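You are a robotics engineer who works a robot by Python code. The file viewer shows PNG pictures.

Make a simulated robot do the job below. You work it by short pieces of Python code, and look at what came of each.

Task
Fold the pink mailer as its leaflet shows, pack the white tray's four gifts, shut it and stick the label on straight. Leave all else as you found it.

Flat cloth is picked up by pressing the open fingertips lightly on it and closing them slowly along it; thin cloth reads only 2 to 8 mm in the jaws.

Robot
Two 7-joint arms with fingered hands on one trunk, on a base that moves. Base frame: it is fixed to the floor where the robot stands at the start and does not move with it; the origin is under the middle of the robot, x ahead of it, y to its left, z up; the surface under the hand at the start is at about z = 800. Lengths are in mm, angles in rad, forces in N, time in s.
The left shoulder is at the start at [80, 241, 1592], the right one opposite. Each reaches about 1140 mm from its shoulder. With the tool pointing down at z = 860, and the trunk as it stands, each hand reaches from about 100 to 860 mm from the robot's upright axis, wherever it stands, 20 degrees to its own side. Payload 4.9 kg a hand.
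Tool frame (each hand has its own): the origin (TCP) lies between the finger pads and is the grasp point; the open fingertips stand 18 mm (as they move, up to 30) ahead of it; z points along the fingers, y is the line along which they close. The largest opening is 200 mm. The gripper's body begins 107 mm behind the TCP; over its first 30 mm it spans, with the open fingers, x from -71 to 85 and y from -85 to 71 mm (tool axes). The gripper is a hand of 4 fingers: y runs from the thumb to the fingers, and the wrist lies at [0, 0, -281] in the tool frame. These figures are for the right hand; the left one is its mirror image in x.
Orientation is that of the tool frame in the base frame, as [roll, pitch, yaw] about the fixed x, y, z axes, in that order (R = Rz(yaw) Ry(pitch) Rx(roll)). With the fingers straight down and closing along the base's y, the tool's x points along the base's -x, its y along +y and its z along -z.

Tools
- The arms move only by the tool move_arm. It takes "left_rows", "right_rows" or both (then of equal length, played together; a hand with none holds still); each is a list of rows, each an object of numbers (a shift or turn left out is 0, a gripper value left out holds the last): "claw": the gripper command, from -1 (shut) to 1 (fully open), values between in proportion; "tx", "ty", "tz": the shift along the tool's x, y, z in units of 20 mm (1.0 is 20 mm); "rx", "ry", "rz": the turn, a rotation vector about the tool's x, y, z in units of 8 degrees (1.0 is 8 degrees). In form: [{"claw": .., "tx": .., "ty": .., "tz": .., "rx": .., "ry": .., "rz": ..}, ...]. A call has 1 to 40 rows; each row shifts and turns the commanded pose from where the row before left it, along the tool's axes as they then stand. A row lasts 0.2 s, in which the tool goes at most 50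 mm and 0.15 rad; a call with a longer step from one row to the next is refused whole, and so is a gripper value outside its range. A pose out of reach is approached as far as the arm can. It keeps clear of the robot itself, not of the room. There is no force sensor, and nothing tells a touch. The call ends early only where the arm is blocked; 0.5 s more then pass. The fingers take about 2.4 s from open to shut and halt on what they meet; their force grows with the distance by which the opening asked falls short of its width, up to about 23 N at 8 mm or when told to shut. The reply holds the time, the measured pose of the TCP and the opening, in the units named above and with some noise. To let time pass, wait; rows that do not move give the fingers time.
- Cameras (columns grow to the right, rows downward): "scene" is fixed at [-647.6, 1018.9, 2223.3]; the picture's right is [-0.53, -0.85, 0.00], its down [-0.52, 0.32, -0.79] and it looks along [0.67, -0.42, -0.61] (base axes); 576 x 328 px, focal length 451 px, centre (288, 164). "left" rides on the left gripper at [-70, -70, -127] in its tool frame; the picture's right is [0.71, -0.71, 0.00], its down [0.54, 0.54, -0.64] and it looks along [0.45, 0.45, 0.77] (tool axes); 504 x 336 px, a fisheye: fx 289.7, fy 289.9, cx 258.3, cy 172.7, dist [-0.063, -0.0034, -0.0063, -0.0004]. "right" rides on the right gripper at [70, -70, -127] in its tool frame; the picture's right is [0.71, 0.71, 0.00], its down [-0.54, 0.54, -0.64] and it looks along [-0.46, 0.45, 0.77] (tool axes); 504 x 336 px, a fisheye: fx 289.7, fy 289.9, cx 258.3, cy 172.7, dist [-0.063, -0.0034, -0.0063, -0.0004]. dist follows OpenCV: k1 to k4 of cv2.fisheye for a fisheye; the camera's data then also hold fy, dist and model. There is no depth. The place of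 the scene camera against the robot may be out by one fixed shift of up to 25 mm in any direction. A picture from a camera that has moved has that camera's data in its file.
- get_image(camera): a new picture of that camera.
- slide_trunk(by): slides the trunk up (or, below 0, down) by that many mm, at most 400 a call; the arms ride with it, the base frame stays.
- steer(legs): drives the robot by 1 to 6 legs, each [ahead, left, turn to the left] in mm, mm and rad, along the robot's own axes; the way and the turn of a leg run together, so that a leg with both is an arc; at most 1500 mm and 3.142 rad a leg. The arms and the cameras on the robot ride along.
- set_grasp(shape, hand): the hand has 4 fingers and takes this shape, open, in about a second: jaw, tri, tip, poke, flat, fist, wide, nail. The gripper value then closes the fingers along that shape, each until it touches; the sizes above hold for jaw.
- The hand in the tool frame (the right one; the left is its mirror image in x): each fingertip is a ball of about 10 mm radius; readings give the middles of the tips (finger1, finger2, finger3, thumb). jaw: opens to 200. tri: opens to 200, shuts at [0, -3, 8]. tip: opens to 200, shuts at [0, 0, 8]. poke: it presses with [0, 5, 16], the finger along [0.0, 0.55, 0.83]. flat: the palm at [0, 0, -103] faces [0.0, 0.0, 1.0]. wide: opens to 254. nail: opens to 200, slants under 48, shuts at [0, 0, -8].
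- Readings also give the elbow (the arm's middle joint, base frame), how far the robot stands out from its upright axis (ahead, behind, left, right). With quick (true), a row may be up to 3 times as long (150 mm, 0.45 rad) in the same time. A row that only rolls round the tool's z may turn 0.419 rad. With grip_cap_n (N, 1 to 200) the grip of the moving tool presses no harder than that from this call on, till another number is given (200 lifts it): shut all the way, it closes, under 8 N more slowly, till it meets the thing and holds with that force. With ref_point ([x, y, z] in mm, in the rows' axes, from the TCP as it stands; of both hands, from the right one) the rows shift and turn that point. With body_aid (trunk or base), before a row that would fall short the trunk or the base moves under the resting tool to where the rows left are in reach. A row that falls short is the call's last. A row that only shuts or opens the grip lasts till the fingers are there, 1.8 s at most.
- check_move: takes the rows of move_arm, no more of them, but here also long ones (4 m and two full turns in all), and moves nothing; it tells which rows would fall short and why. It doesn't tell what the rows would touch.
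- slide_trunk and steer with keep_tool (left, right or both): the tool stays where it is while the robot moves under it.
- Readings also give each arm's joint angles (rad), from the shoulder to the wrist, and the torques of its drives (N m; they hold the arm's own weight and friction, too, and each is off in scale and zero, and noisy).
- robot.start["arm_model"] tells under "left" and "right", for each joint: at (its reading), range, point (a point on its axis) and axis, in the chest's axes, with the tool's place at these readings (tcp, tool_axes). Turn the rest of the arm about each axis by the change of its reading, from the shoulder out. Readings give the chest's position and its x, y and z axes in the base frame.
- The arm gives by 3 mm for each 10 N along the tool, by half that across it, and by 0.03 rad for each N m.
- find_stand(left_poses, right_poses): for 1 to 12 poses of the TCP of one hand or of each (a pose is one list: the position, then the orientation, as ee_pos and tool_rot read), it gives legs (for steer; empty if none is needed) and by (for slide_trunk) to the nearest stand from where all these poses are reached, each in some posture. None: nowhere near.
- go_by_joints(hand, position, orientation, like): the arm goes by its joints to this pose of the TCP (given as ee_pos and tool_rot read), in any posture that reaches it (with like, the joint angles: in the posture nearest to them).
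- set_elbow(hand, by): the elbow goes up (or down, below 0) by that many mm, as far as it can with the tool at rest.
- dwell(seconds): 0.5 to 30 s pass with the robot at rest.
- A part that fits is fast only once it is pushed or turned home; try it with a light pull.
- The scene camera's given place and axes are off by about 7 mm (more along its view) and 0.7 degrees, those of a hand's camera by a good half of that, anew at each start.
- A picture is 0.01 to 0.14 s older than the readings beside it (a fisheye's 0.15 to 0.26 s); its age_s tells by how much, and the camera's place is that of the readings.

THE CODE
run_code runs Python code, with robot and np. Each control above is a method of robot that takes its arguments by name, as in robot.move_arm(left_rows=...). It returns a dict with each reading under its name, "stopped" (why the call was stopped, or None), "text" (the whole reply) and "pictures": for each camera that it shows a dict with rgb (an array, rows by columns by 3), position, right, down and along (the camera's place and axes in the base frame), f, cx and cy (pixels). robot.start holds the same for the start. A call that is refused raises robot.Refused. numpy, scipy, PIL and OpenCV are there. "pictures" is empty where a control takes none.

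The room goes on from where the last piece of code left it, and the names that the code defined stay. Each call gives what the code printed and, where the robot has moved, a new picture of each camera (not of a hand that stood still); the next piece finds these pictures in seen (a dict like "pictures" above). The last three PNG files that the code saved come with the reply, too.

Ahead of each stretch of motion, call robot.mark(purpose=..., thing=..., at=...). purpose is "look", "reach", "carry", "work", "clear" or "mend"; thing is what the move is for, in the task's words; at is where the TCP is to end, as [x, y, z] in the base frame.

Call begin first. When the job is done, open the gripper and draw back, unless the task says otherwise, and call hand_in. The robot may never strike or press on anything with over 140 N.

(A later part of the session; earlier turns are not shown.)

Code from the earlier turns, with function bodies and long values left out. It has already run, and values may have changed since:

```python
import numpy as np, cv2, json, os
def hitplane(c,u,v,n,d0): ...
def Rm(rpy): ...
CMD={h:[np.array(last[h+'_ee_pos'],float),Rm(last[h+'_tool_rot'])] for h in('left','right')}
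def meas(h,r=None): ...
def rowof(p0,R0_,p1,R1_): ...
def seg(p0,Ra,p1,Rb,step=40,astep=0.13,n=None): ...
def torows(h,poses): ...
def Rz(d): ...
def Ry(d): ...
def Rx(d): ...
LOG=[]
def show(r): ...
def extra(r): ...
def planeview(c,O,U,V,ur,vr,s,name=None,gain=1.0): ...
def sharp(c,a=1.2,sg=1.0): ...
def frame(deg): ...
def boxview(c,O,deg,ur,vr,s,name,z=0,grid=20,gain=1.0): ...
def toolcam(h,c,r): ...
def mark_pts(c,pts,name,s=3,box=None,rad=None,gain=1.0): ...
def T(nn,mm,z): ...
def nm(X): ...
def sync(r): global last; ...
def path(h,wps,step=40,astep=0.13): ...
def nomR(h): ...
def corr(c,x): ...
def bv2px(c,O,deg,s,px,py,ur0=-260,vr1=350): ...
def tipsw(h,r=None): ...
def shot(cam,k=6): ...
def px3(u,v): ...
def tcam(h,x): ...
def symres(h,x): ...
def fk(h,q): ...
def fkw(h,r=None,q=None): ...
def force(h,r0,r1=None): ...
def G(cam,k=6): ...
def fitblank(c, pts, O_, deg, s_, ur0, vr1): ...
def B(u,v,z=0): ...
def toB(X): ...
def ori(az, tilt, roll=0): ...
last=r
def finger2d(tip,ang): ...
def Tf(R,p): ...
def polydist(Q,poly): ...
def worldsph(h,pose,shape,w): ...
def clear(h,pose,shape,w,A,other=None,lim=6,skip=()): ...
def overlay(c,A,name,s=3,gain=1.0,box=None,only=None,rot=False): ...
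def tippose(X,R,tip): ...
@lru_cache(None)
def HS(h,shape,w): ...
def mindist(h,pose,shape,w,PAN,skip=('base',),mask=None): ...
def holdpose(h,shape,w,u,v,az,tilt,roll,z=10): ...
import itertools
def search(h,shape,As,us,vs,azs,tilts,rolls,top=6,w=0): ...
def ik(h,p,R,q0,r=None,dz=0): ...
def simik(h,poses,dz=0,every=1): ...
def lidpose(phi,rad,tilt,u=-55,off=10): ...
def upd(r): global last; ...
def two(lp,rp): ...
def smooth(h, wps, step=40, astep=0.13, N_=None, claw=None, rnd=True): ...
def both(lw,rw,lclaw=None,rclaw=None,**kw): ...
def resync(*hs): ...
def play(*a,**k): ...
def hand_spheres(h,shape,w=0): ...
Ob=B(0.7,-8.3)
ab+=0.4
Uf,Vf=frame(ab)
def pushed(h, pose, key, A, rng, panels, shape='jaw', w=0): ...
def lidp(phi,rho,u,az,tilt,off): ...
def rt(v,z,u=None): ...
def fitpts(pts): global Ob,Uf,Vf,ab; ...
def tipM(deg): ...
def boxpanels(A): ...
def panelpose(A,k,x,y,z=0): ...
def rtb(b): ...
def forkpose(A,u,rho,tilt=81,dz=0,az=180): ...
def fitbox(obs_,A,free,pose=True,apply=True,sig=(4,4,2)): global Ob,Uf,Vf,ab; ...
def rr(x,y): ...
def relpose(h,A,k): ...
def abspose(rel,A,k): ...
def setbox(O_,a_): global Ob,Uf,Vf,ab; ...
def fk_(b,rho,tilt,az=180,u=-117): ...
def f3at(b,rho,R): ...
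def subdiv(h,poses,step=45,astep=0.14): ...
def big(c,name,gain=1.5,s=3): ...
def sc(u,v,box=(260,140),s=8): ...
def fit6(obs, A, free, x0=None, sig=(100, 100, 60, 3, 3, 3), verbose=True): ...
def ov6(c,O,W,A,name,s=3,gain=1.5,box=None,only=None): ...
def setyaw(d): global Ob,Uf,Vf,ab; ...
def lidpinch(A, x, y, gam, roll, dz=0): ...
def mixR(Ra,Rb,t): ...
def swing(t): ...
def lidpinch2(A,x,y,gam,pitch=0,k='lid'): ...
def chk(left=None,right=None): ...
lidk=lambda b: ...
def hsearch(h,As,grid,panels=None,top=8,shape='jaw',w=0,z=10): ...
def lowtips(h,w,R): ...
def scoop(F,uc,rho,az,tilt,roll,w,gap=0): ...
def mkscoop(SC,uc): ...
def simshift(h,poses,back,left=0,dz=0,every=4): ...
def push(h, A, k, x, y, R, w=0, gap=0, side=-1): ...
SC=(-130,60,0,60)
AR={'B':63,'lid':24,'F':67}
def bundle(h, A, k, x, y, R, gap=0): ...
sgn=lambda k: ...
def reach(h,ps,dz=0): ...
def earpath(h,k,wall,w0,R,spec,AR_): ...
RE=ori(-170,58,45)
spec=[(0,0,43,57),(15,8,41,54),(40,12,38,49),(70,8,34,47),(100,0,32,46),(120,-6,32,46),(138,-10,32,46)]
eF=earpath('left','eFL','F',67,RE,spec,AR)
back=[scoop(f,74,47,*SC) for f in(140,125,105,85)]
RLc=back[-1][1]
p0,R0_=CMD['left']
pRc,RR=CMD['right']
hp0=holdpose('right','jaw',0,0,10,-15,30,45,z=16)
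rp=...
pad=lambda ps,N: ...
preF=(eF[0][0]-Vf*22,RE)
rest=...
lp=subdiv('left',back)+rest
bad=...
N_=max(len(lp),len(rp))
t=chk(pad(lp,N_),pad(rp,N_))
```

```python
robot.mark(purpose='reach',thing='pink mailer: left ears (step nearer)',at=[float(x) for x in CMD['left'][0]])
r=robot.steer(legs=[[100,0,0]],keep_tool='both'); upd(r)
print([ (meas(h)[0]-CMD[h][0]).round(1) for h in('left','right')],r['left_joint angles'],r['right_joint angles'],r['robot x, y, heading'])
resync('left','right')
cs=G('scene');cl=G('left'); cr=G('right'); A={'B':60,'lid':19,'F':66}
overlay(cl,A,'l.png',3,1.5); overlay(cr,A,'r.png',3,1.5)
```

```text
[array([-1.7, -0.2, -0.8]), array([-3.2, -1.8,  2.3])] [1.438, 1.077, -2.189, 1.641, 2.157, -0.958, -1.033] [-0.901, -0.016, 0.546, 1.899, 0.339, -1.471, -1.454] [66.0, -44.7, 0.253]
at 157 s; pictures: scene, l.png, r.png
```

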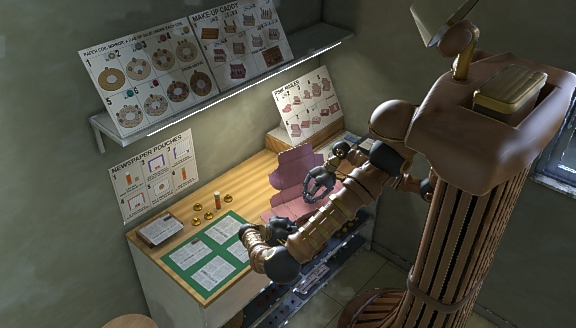

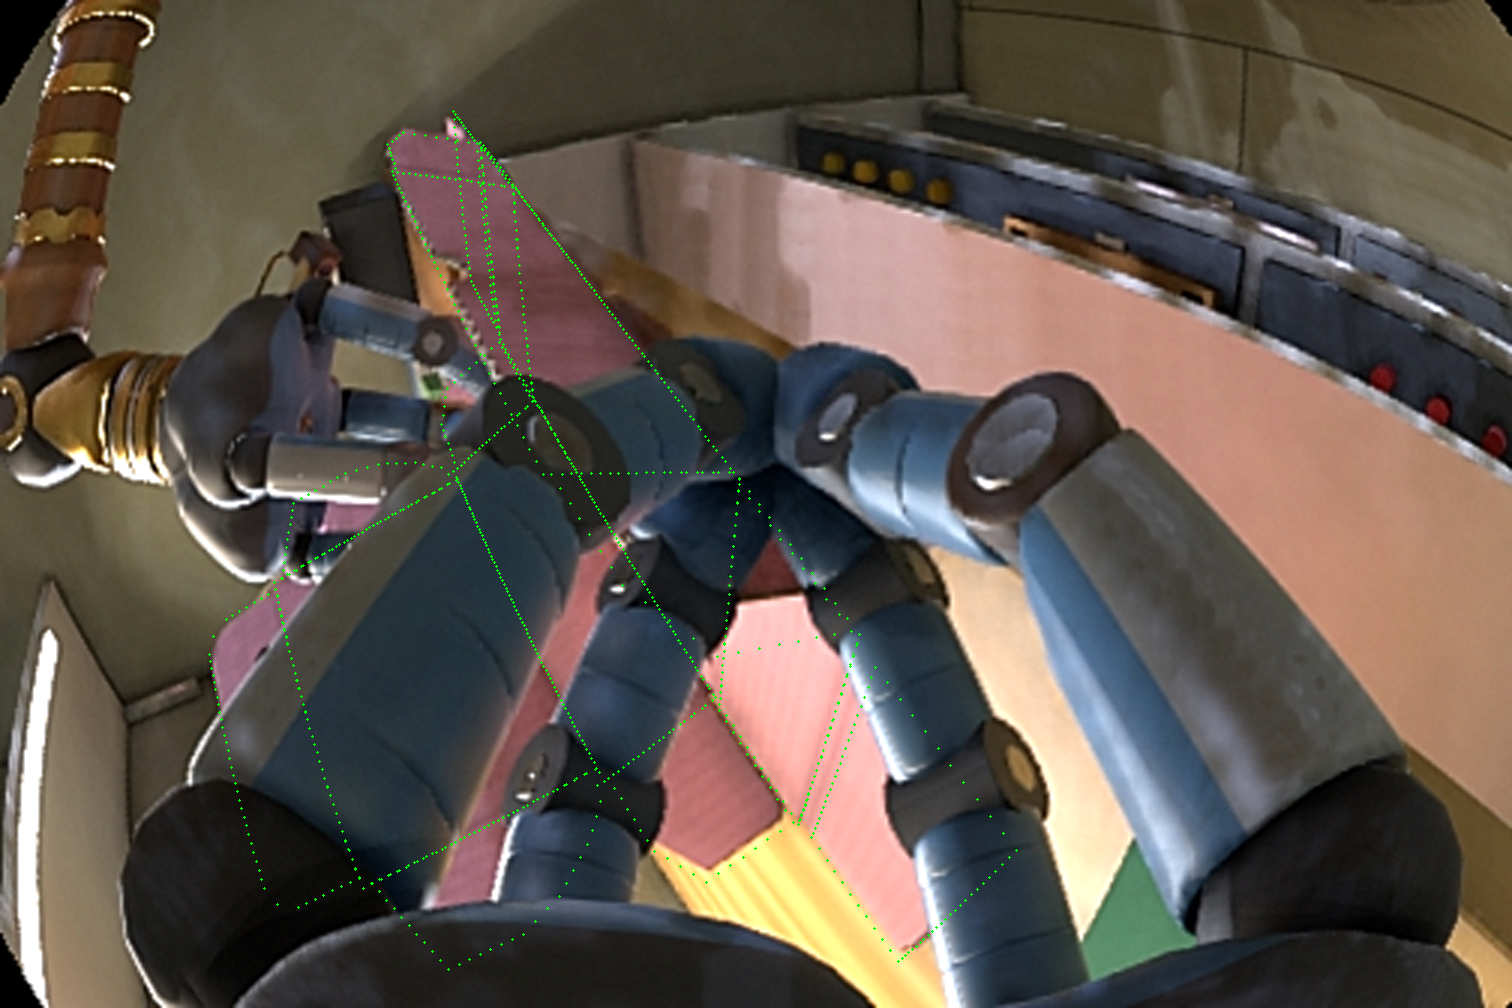

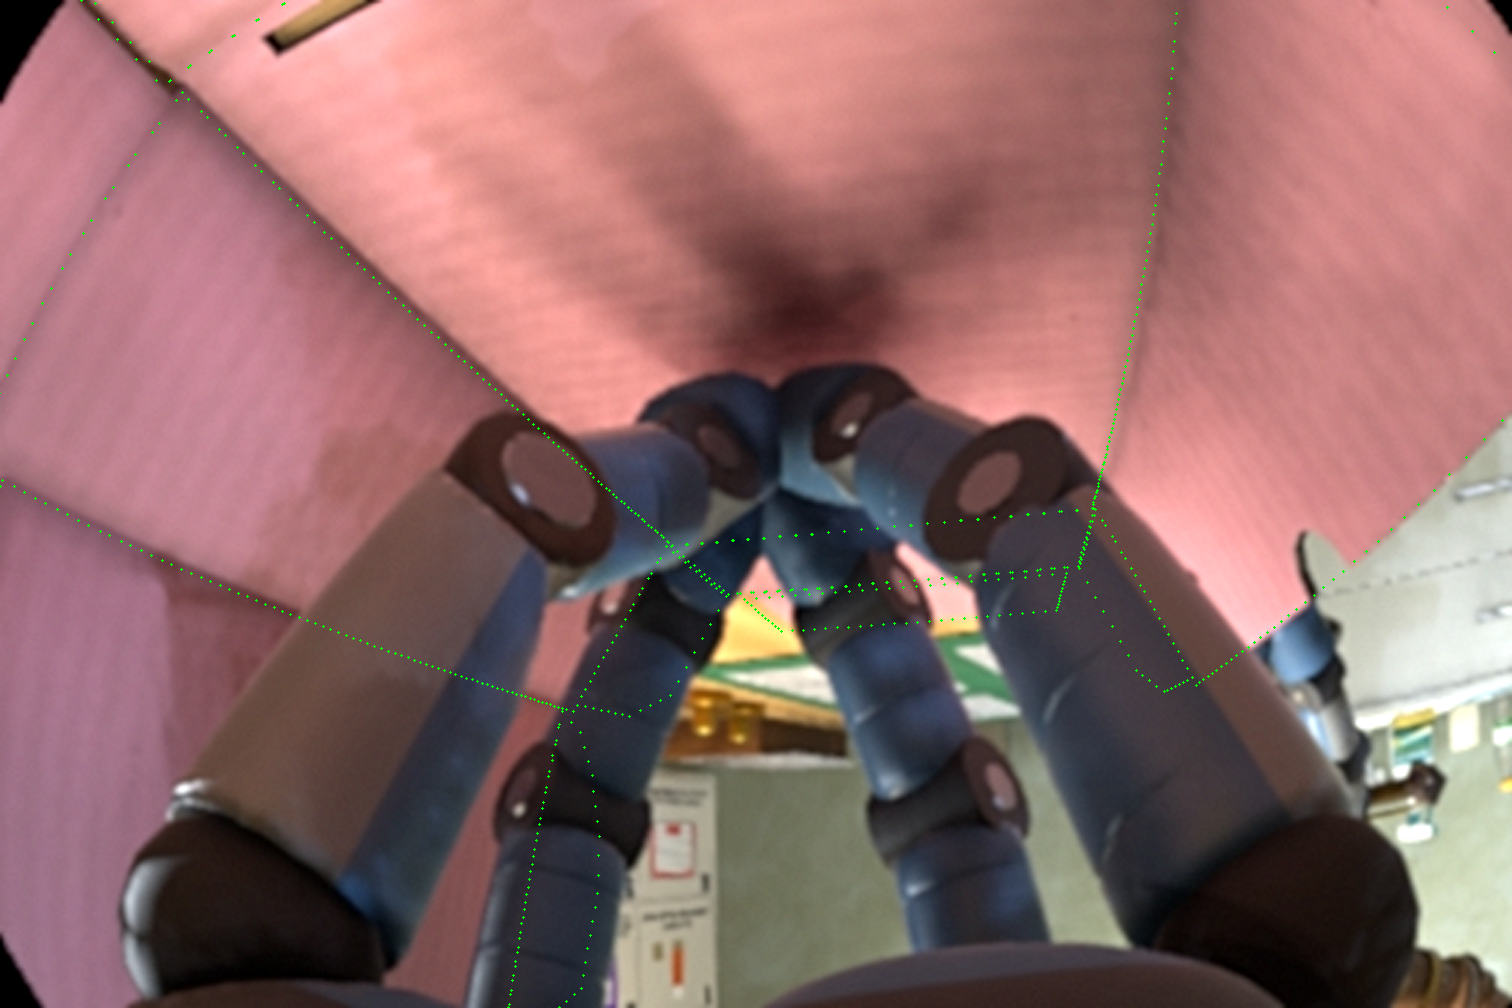

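```python
setbox(Ob+Uf*1.5,ab); AR={'B':60,'lid':19,'F':66}
spec=[(0,0,42,52),(15,8,40,49),(40,12,37,45),(70,8,34,43),(100,0,32,42),(120,-6,32,42),(138,-10,32,42)]
eF=earpath('left','eFL','F',66,RE,spec,AR)
hp1=holdpose('right','jaw',0,0,10,-15,30,45,z=4.5)
rp=seg(*CMD['right'],*holdpose('right','jaw',0,0,10,-15,30,45,z=10),n=1); rp+=seg(*rp[-1],*hp1,n=2)
lp=[tuple(CMD['left'])]+subdiv('left',[(eF[0][0]-Vf*14-Uf*3,RE),(eF[0][0]-Vf*4,RE)]+eF[1:],step=26)
print(len(lp),chk(lp,pad(rp,len(lp)))[:50])
robot.mark(purpose='work',thing='pink mailer: front left ear',at=[float(x) for x in lp[-1][0]])
r0=last
r=play(left=lp,right=rp); print(force('right',r0))
A={**AR,'F':58,'eFL':135}
cs=G('scene');cl=G('left'); cr=G('right'); overlay(cl,A,'l.png',3,1.5); overlay(cr,A,'r.png',3,1.5); overlay(cs,A,'s.png',8,1.1,(250,140,390,270))
```

```text
0 [-158. -114.   25.] ('f2d', [-55.0, 60.0], np.float64(31.5)) 663 [('table', 'f3tip', 11)]
    15 [-160.  -91.   35.] ('f2d', [-56.0, 61.0], np.float64(26.0)) 670 []
    40 [-154.  -63.   39.] ('f2d', [-50.0, 57.0], np.float64(20.5)) 682 []
    70 [-138.  -44.   42.] ('f2tip', [-37.0, 50.0], np.float64(17.5)) 684 []
    100 [-117.  -40.   47.] ('f1tip', [-39.0, 40.0], np.float64(18.0)) 675 []
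    120 [-101.  -44.   51.] ('f1tip', [-39.0, 43.0], np.float64(18.0)) 664 []
    138 [-87. -51.  50.] ('thtip', [-30.0, 35.0], np.float64(17.5)) 654 [('F', 'thm', 10), ('F', 'thd', 13)]
11 every row is in reach
left fingertips at the last 
  >> left joints allow a turn about the tool's z of: [2.269, -4.363]
  >> right joints allow a turn about the tool's z of: [4.363, -1.396]
left [547.8 219.8 857.2] err [ 0.2 -2.8 -0.5] [-0.   0.2 -0.2] w 0.0 jaw q [ 1.22  1.05 -2.1   1.64  2.13 -0.84 -0.86]
right [609.  129.1 825.1] err [-0.9  0.5  4.5] [ 0.3 -0.1  0.2] w 0.1 jaw q [-0.89 -0.01  0.55  1.88  0.34 -1.45 -1.47]
t 161.9 stopped None
[-0.7 -2.3 11.1]
at 162 s; pictures: scene, right, left, l.png, r.png, s.png
```

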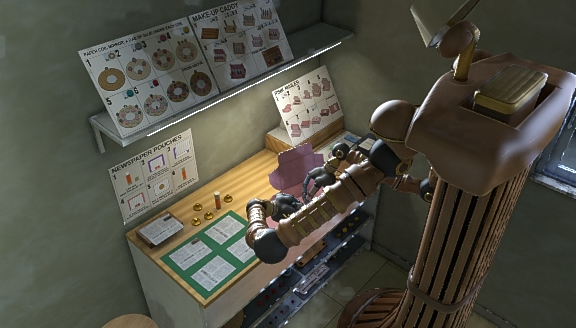

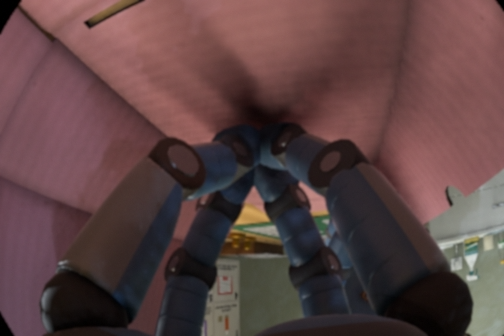

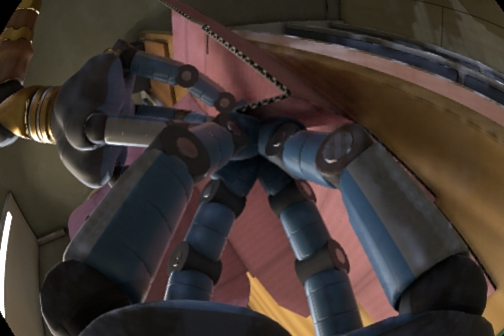

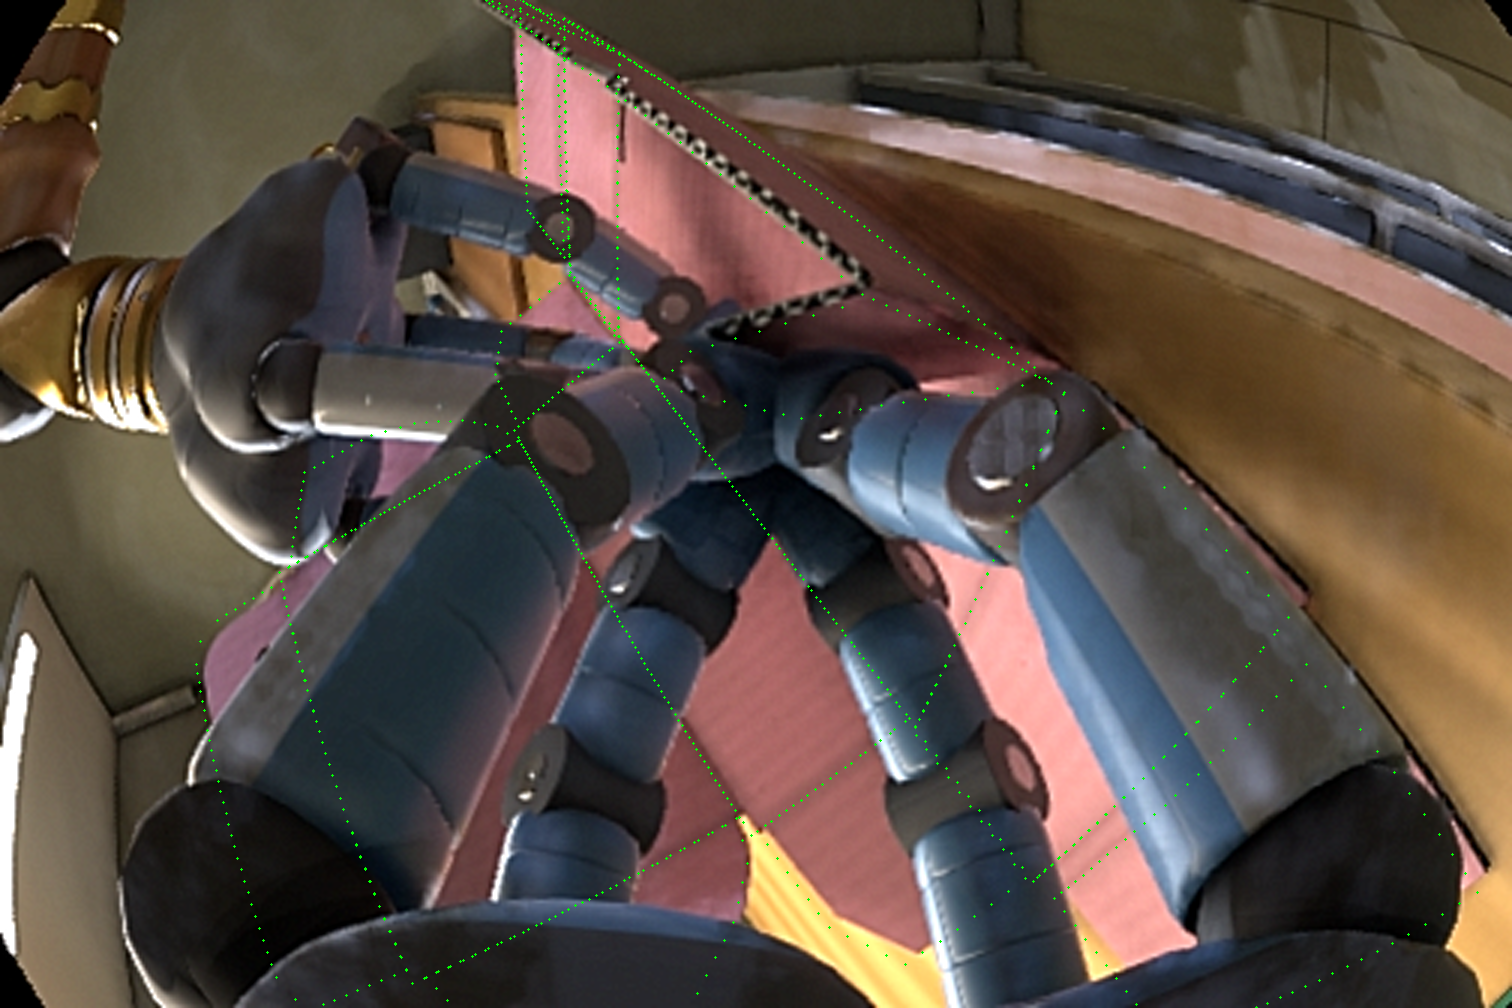

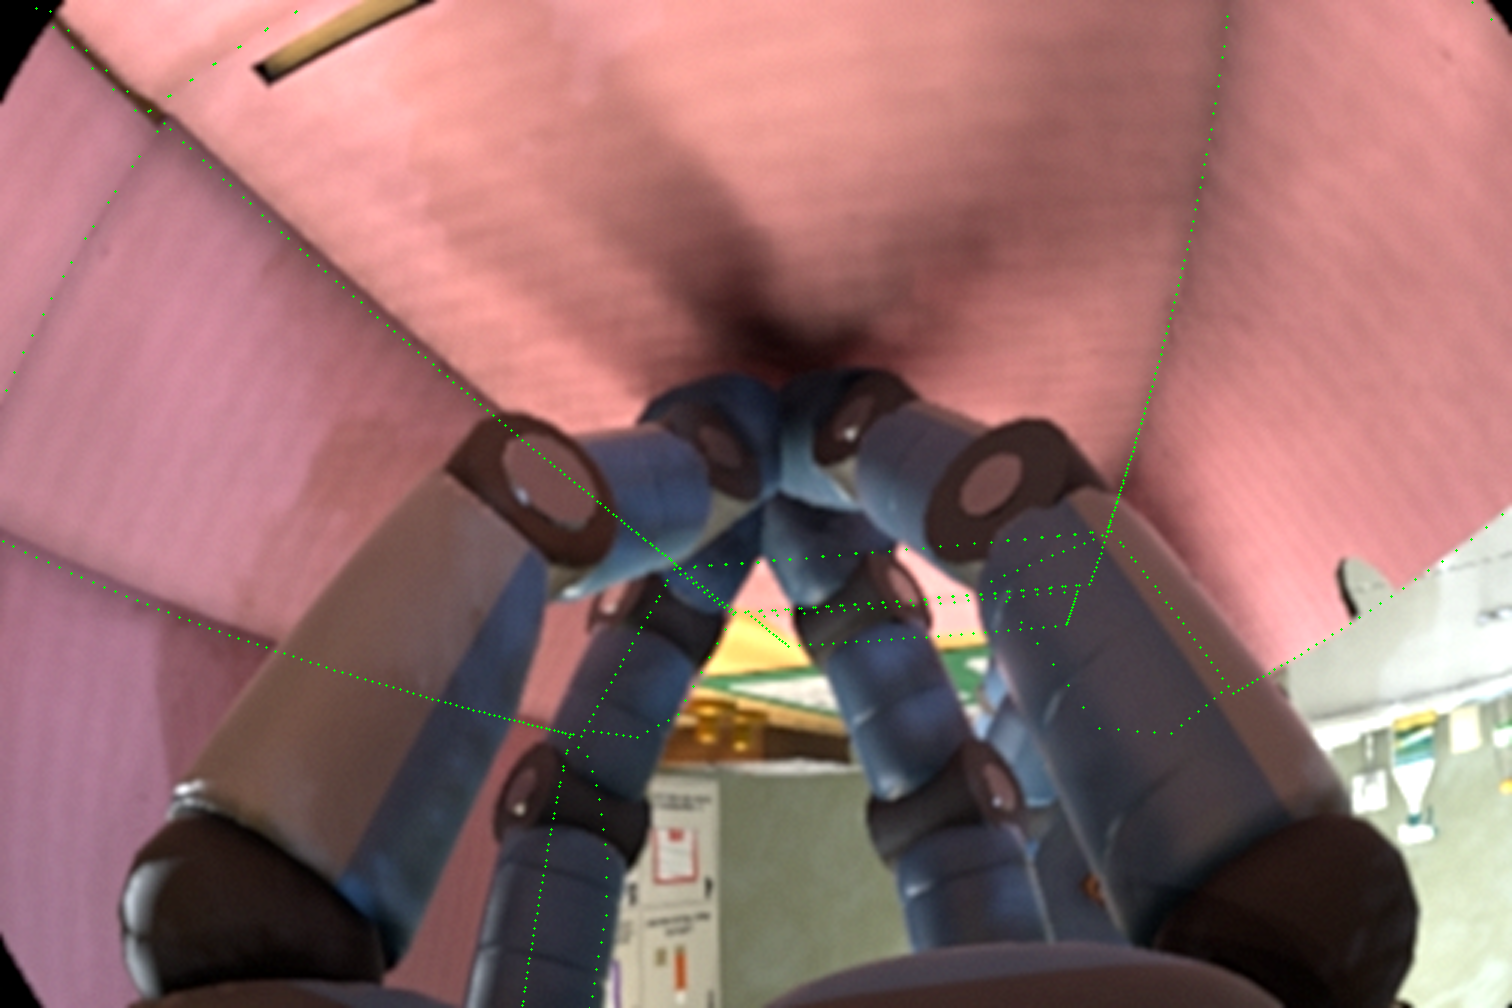

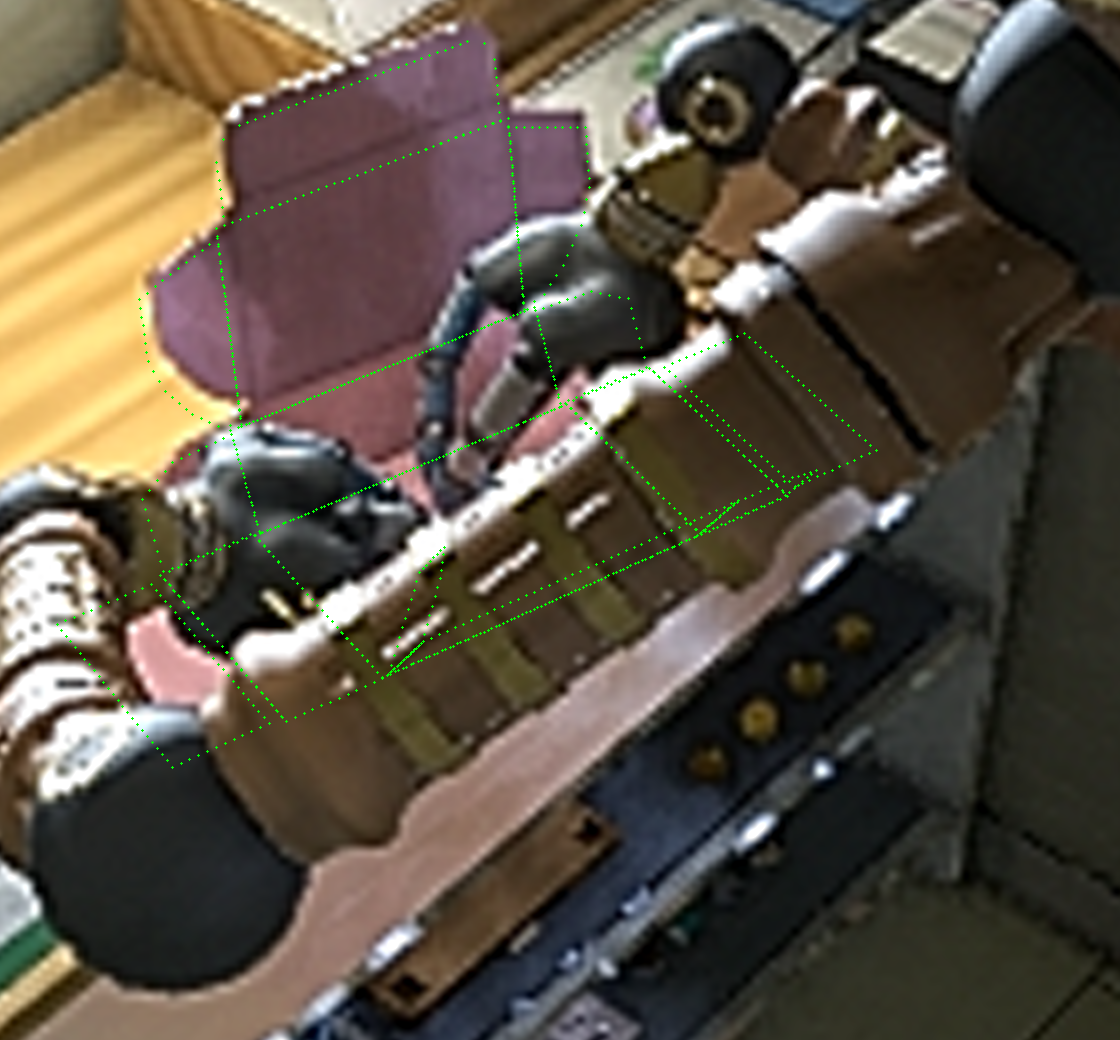

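```python
RB=ori(-172,58,45)
spec=[(0,0,42,52),(15,8,40,49),(40,12,37,45),(70,8,34,43),(100,0,32,42),(120,-6,32,42),(138,-10,32,42)]
AR2={**AR,'eFL':66}
eB=earpath('left','eBL','B',60,RB,spec,AR2)
tp=lambda u,v,z,R:tippose(B(u,v,z),R,[0,0,9])
s0=toB(eB[0][0]+RB@[0,0,9]); print(s0)
go=smooth('left',[tp(-115,-30,50,RE),tp(-160,0,48,RE),tp(-198,60,40,RB),tp(-198,s0[1]-2,s0[2]+2,RB),tp(s0[0]-4,s0[1]+6,s0[2],RB)],step=30)
lp=go+subdiv('left',[(eB[0][0]+Vf*2,RB)])[-1:]
p0,R0_=CMD['left']; CMD['left']=list(lp[-1]); lp+=subdiv('left',eB[1:],step=26); CMD['left']=[p0,R0_]
for i,q in enumerate(go):
    print(i,toB(q[0]+q[1]@[0,0,9]).round(),reach('left',q),clear('left',q[:2],'jaw',0,AR2,lim=6)[:3])
print(len(lp),chk(lp)[:150]); simik('left',lp,every=4)
```

```text
0 [-158.  125.   15.] ('f1m', [60.0, 64.0], np.float64(41.0)) 828 [('table', 'f3tip', 1)]
    15 [-162.  102.   29.] ('f1m', [57.0, 62.0], np.float64(33.5)) 805 []
    40 [-158.   71.   38.] ('f1d', [52.0, 61.0], np.float64(26.0)) 777 []
    70 [-140.   49.   44.] ('f1tip', [36.0, 48.0], np.float64(19.5)) 750 []
    100 [-115.   45.   50.] ('f2tip', [40.0, 39.0], np.float64(16.0)) 734 []
    120 [-100.   50.   52.] ('f2tip', [41.0, 41.0], np.float64(16.5)) 731 []
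    138 [-86.  57.  51.] ('f3tip', [31.0, 33.0], np.float64(16.0)) 732 []
[-158.          124.87306696   15.37306696]
0 [-111.  -33.   50.] 672 [('eFL', 'thd', -12), ('eFL', 'f3d', -11), ('eFL', 'f3m', -5)]
1 [-136.  -17.   49.] 693 [('eFL', 'f1d', -8), ('eFL', 'thtip', -7), ('eFL', 'f1tip', -5)]
2 [-160.   -0.   48.] 716 []
3 [-180.   22.   46.] 744 []
4 [-196.   48.   42.] 773 []
5 [-198.   76.   36.] 799 []
6 [-198.  108.   23.] 828 []
7 [-196.  125.   17.] 843 [('table', 'f3tip', 3)]
8 [-162.  131.   15.] 834 [('table', 'f3tip', 1)]
19 every row is in reach
left fingertips at the last pose, as now bent (base frame): [[652.0, 209.0, 859.0], [665.0, 210.0, 861.0], [664.0, 217.0, 849.0]
0 [ 1.2   1.05 -2.05  1.57  2.17 -0.91 -0.9 ] 0.0 0.0 elbow [ 309.  519. 1196.] wrist [ 628.  329. 1009.]
4 [ 0.99  1.04 -1.86  1.14  2.29 -1.16 -1.08] 0.0 0.0 elbow [ 378.  474. 1197.] wrist [ 734.  390. 1002.]
8 [ 0.66  1.   -1.73  0.75  2.36 -1.23 -1.18] 0.0 0.0 elbow [ 453.  376. 1187.] wrist [808. 335. 975.]
12 [ 0.86  1.02 -1.82  1.04  2.3  -1.14 -1.08] 0.0 0.0 elbow [ 411.  437. 1191.] wrist [764. 345. 993.]
16 [ 0.98  1.03 -1.91  1.32  2.24 -1.01 -0.96] 0.0 0.0 elbow [ 377.  472. 1194.] wrist [ 713.  312. 1009.]
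18 [ 0.94  1.03 -1.91  1.33  2.23 -0.97 -0.92] 0.0 0.0 elbow [ 389.  460. 1191.] wrist [ 717.  281. 1010.]
at 162 s; pictures: scene
```

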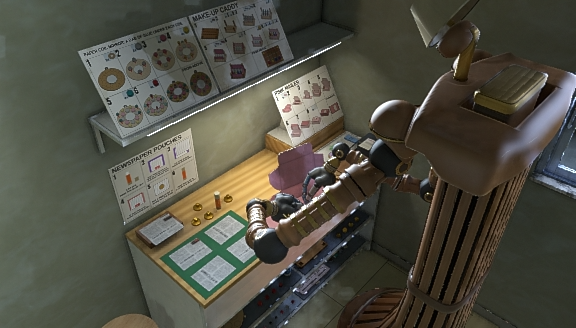

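```python
def firstcontact(h,R,u,z,k,A_,v0=150,dv=-1):
    P,names=HS(h,'jaw',0); poly=boxpanels(A_)[k][1]; X0,Rp=panelpose(A_,k,0,0,-1)
    for v in np.arange(v0,v0+dv*90,dv):
        p=B(u,v,z)-R@[0,0,9]; X=p+P[:,:3]@R.T; Lc=(X-X0)@Rp; pd=polydist(Lc[:,:2],poly); dd=np.hypot(pd,Lc[:,2])-P[:,3]-1
        if dd.min()<0: break
    i=dd.argmin(); return v,names[i],round(-Lc[i,2]/np.hypot(pd[i],Lc[i,2]),2),Lc[i,:2].round().tolist(),round((X[:,2]-P[:,3]).min()-801)
res=[]
for az,tilt,roll,u,z in itertools.product([-172,180],[56,62],[0,15,30,45,60,75],[-156,-163],[22,28,34]):
    res.append(((az,tilt,roll,u,z),)+firstcontact('left',ori(az,tilt,roll),u,z,'eBL',AR2))
res=[x for x in res if x[-1]>=4]; res.sort(key=lambda x:-x[3]+0.002*x[1]); [print(x) for x in res[:20]];
```

```text
((-172, 62, 75, -156, 28), np.int64(127), 'thm', np.float64(0.95), [45.0, 68.0], 7)
((180, 62, 60, -156, 34), np.int64(118), 'thd', np.float64(0.93), [44.0, 68.0], 15)
((180, 56, 60, -156, 34), np.int64(119), 'thd', np.float64(0.93), [46.0, 68.0], 18)
((180, 62, 60, -163, 34), np.int64(113), 'thd', np.float64(0.88), [42.0, 69.0], 15)
((180, 56, 60, -163, 34), np.int64(114), 'thd', np.float64(0.88), [44.0, 70.0], 18)
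((180, 62, 60, -156, 28), np.int64(115), 'f1d', np.float64(0.88), [59.0, 51.0], 9)
((180, 56, 60, -156, 22), np.int64(117), 'f1d', np.float64(0.87), [59.0, 53.0], 6)
((180, 62, 0, -156, 28), np.int64(127), 'f1m', np.float64(0.86), [50.0, 68.0], 6)
((-172, 62, 75, -156, 34), np.int64(129), 'thm', np.float64(0.86), [51.0, 68.0], 13)
((-172, 62, 60, -156, 28), np.int64(121), 'thm', np.float64(0.84), [38.0, 71.0], 9)
((180, 56, 75, -156, 22), np.int64(121), 'thm', np.float64(0.84), [40.0, 71.0], 4)
((180, 62, 0, -163, 28), np.int64(121), 'f1d', np.float64(0.84), [47.0, 70.0], 6)
((-172, 56, 0, -163, 22), np.int64(127), 'f1m', np.float64(0.85), [46.0, 71.0], 4)
((-172, 56, 15, -163, 22), np.int64(129), 'f1m', np.float64(0.85), [52.0, 67.0], 4)
((-172, 56, 60, -156, 28), np.int64(122), 'thm', np.float64(0.83), [41.0, 71.0], 12)
((-172, 56, 30, -156, 22), np.int64(128), 'f1m', np.float64(0.84), [57.0, 57.0], 6)
((-172, 62, 60, -156, 34), np.int64(124), 'thm', np.float64(0.83), [45.0, 71.0], 15)
((180, 56, 75, -156, 28), np.int64(124), 'thm', np.float64(0.83), [46.0, 71.0], 10)
((180, 62, 75, -156, 28), np.int64(123), 'thm', np.float64(0.82), [44.0, 71.0], 7)
((180, 56, 45, -163, 22), np.int64(119), 'f1d', np.float64(0.81), [55.0, 61.0], 7)
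at 162 s; pictures: none, as the robot has not moved
```

```python
RB=ori(-175,60,60)
print(firstcontact('left',RB,-157,31,'eBL',AR2))
eB=earpath('left','eBL','B',60,RB,spec[2:],AR2)
go=smooth('left',[tp(-115,-30,50,RE),tp(-160,0,48,RE),tp(-198,60,42,mixR(RE,RB,.7)),tp(-198,116,33,RB),tp(-172,128,31,RB),tp(-157,122,31,RB),tp(-159,98,34,RB)]+eB,step=27)
bad=0
for i,q in enumerate(go):
    c=clear('left',q[:2],'jaw',0,AR2,lim=4)
    print(i,toB(q[0]+q[1]@[0,0,9]).round(),reach('left',q),c[:3])
t=chk(go); print(len(go),t[:50])
```

```text
(np.int64(120), 'thm', np.float64(0.7), [41.0, 73.0], 13)
    40 [-155.   68.   39.] ('f1d', [51.0, 54.0], np.float64(22.0)) 790 []
    70 [-140.   49.   44.] ('f1tip', [38.0, 47.0], np.float64(19.0)) 766 []
    100 [-115.   45.   50.] ('f1tip', [35.0, 50.0], np.float64(16.0)) 751 []
    120 [-100.   50.   52.] ('f2tip', [40.0, 39.0], np.float64(16.5)) 747 []
    138 [-86.  57.  51.] ('f2tip', [40.0, 41.0], np.float64(16.5)) 748 []
0 [-108.  -35.   50.] 670 [('eFL', 'f3d', -11), ('eFL', 'thd', -10), ('eFL', 'f3m', -8)]
1 [-131.  -20.   50.] 689 [('eFL', 'thtip', -11), ('eFL', 'f1d', -9), ('eFL', 'thd', -5)]
2 [-154.   -6.   48.] 709 []
3 [-172.   13.   47.] 734 []
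4 [-190.   35.   45.] 765 []
5 [-198.   59.   42.] 792 []
6 [-198.   87.   38.] 818 []
7 [-198.  113.   33.] 842 []
8 [-179.  127.   31.] 846 []
9 [-157.  120.   31.] 832 [('eBL', 'thm', -1), ('eBL', 'thd', 0), ('eBL', 'f1d', 3)]
10 [-159.   92.   35.] 810 [('eBL', 'thtip', -9), ('eBL', 'f1tip', -7), ('eBL', 'thd', -6)]
11 [-155.   66.   39.] 788 [('eBL', 'f3d', -1), ('eBL', 'f3tip', 2), ('eBL', 'f2d', 3)]
12 [-137.   48.   45.] 764 []
13 [-111.   46.   51.] 749 []
14 [-86.  57.  51.] 748 []
15 every row is in reach
left fingertips at the last
at 162 s; pictures: scene
```

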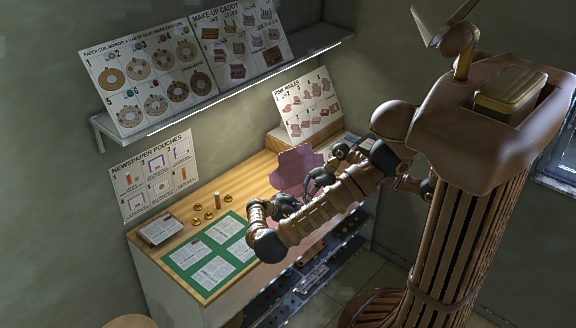

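```python
robot.mark(purpose='work',thing='pink mailer: back left ear',at=[float(x) for x in go[-1][0]])
r=play(left=go); print(force('right',r0))
A={**AR2,'B':54,'eBL':135}
cs=G('scene');cl=G('left'); cr=G('right'); overlay(cl,A,'l.png',3,1.5); overlay(cr,A,'r.png',3,1.5); overlay(cs,A,'s.png',8,1.1,(250,140,390,270))
```

```text
>> left joints allow a turn about the tool's z of: [2.269, -4.014]
left [654.3 226.6 855.8] err [-1.2  4.2 -2.6] [0.2 0.3 0.4] w 0.0 jaw q [ 0.92  1.   -1.87  1.26  2.24 -1.06 -0.72]
right [611.1 129.6 824.9] err [1.2 1.  4.3] [ 0.1 -0.5 -0.1] w 0.1 jaw q [-0.9  -0.02  0.55  1.88  0.34 -1.45 -1.46]
t 165.4 stopped None
[ 2.3 -3.4 11.3]
at 165 s; pictures: scene, left, l.png, r.png, s.png
```

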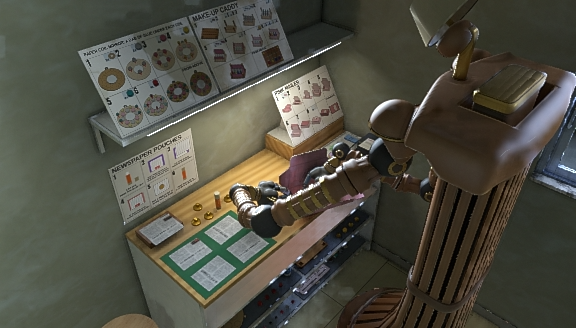

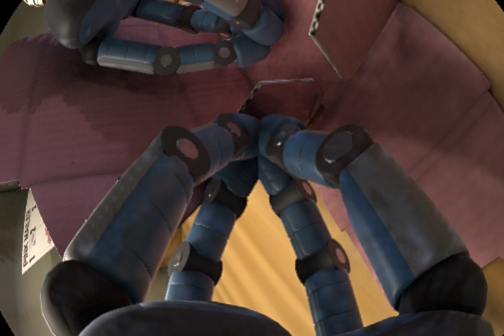

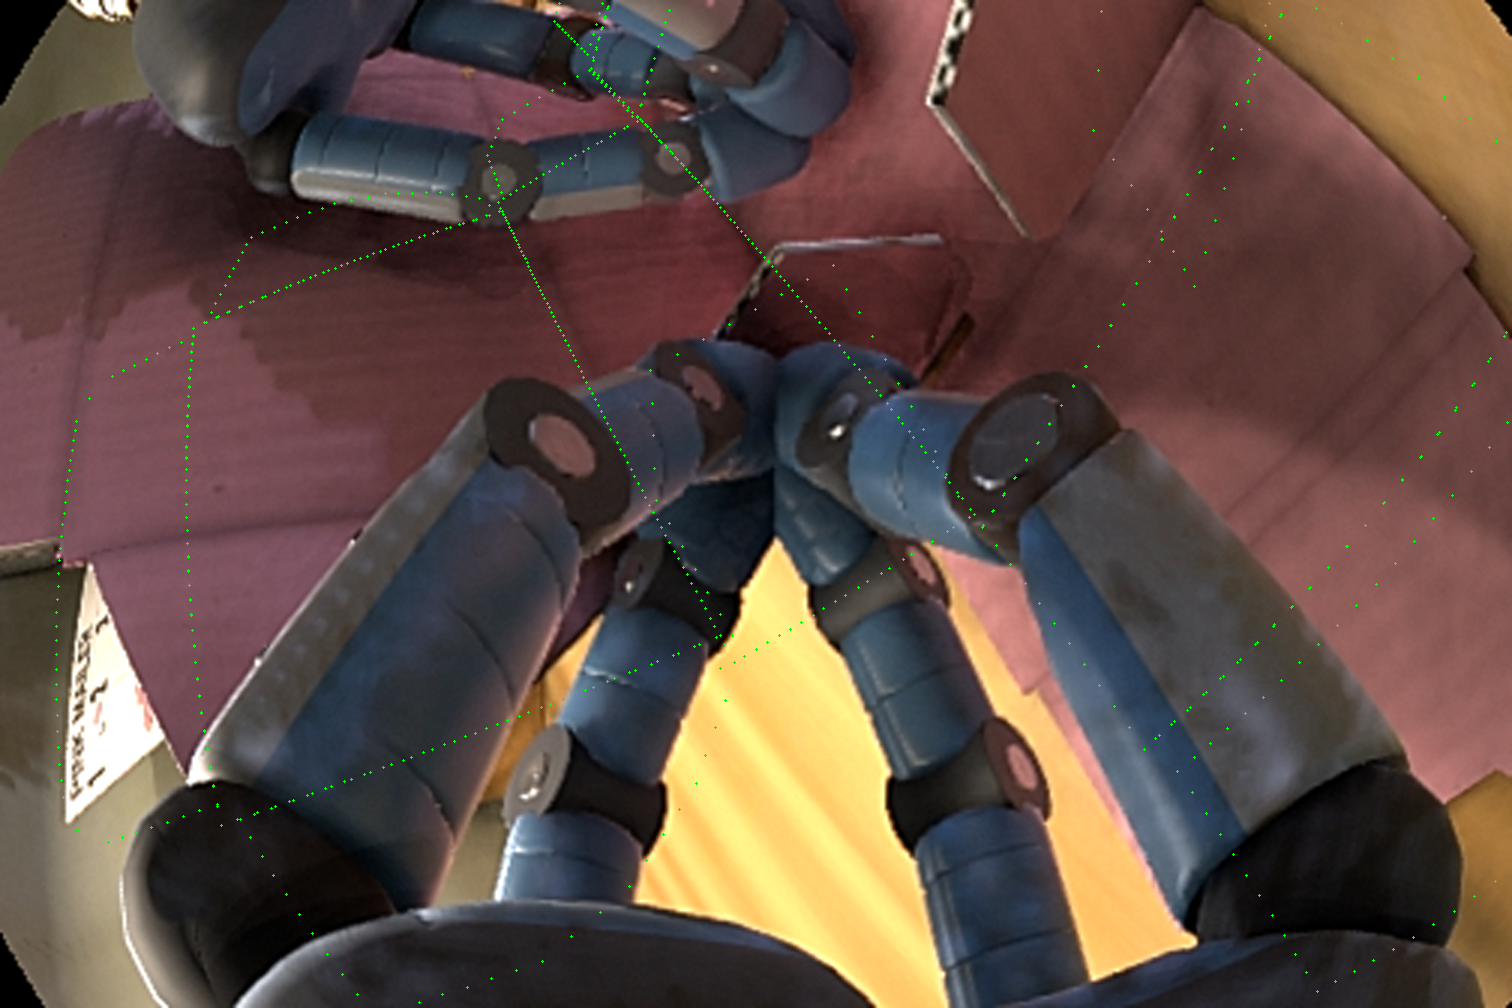

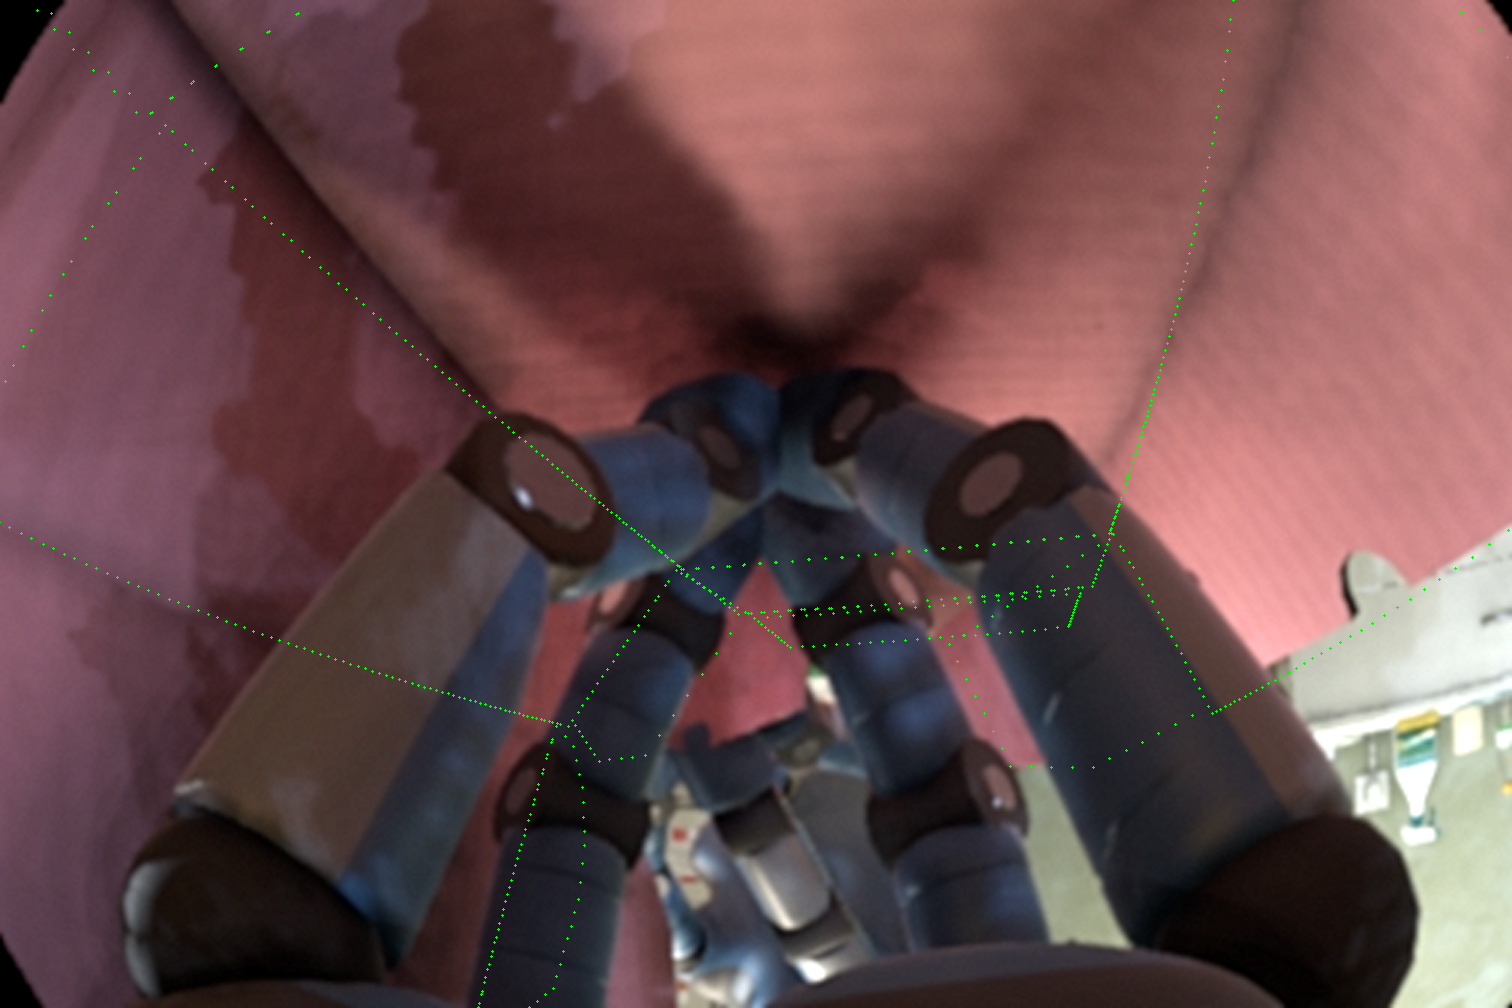

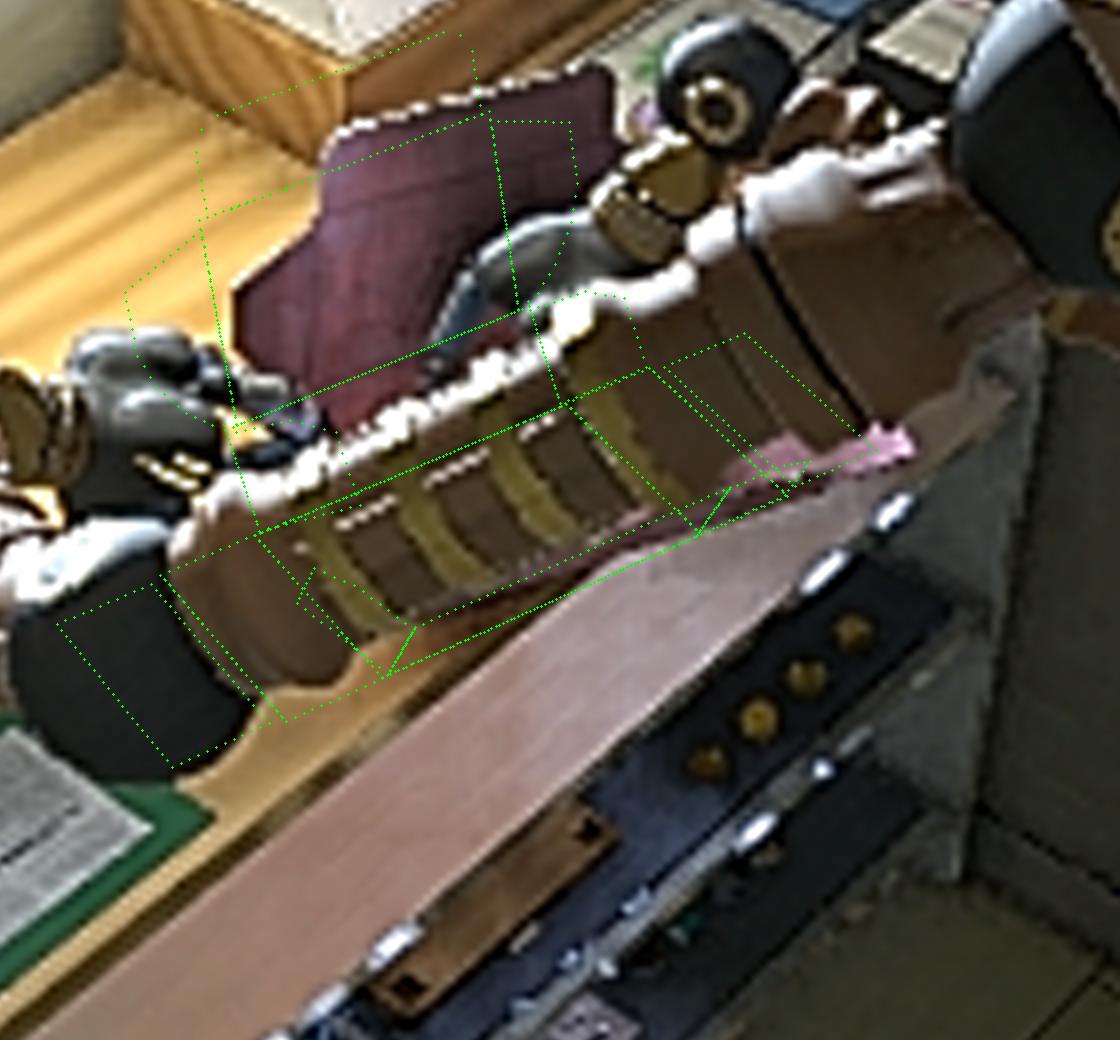

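```python
print(boxpanels({})['eBL'][1].tolist(),boxpanels({})['eFL'][1].tolist())
obs=[(cl,('eBL',1.5,62),px3(940,240)),(cl,('eBL',46,62),px3(778,250)),(cl,('base',-102.4,21.5),px3(968,318)),(cl,('base',-109.5,-67.5),px3(1198,8)),(cl,('oL',-68,62.5),px3(1470,262)),(cl,('oL',68,62.5),px3(1028,692)),
(cl,('eFL',-46,62),px3(935,102)),(cl,('eFL',-1.5,62),px3(1028,236)),(cl,('lid',-98.5,130),px3(62,562)),(cr,('F',0,52),px3(1362,553))]
O,W,A2,x=fit6(obs,{'B':90,'lid':15,'F':66,'eFL':66,'eBL':110},['B','lid','F','eFL','eBL'],x0=[15,0,-4,0,0,0],sig=(300,300,100,1,1,1))
ov6(cs,O,W,A2,'s.png',8,1.1,(250,140,390,270)); ov6(cl,O,W,A2,'l.png',gain=2); ov6(cr,O,W,A2,'r.png')
print(force('left',LOG[-2]))
```

```text
[[1.5, 0.0], [1.5, 64.0], [46.0, 64.0], [59.0, 40.0], [61.0, 0.0]] [[-1.5, 0.0], [-1.5, 64.0], [-46.0, 64.0], [-59.0, 40.0], [-61.0, 0.0]]
x [ 20.4   0.   -6.8  -0.4  -0.6   0.9  84.7  10.2  57.8  70.9 104.6] O [607.2 -51.3 803.9] yaw -6.7 res [1.8, -0.2, -1.6, -0.6, 0.7, 0.7, 1.9, 1.8, -1.3, -1.8, -0.9, -0.8, -0.9, -2.0, 0.6, 1.9, 0.4, -0.2, -1.1, 0.4]
[ 6.4  1.4 -8.3]
at 165 s; pictures: s.png, l.png, r.png
```

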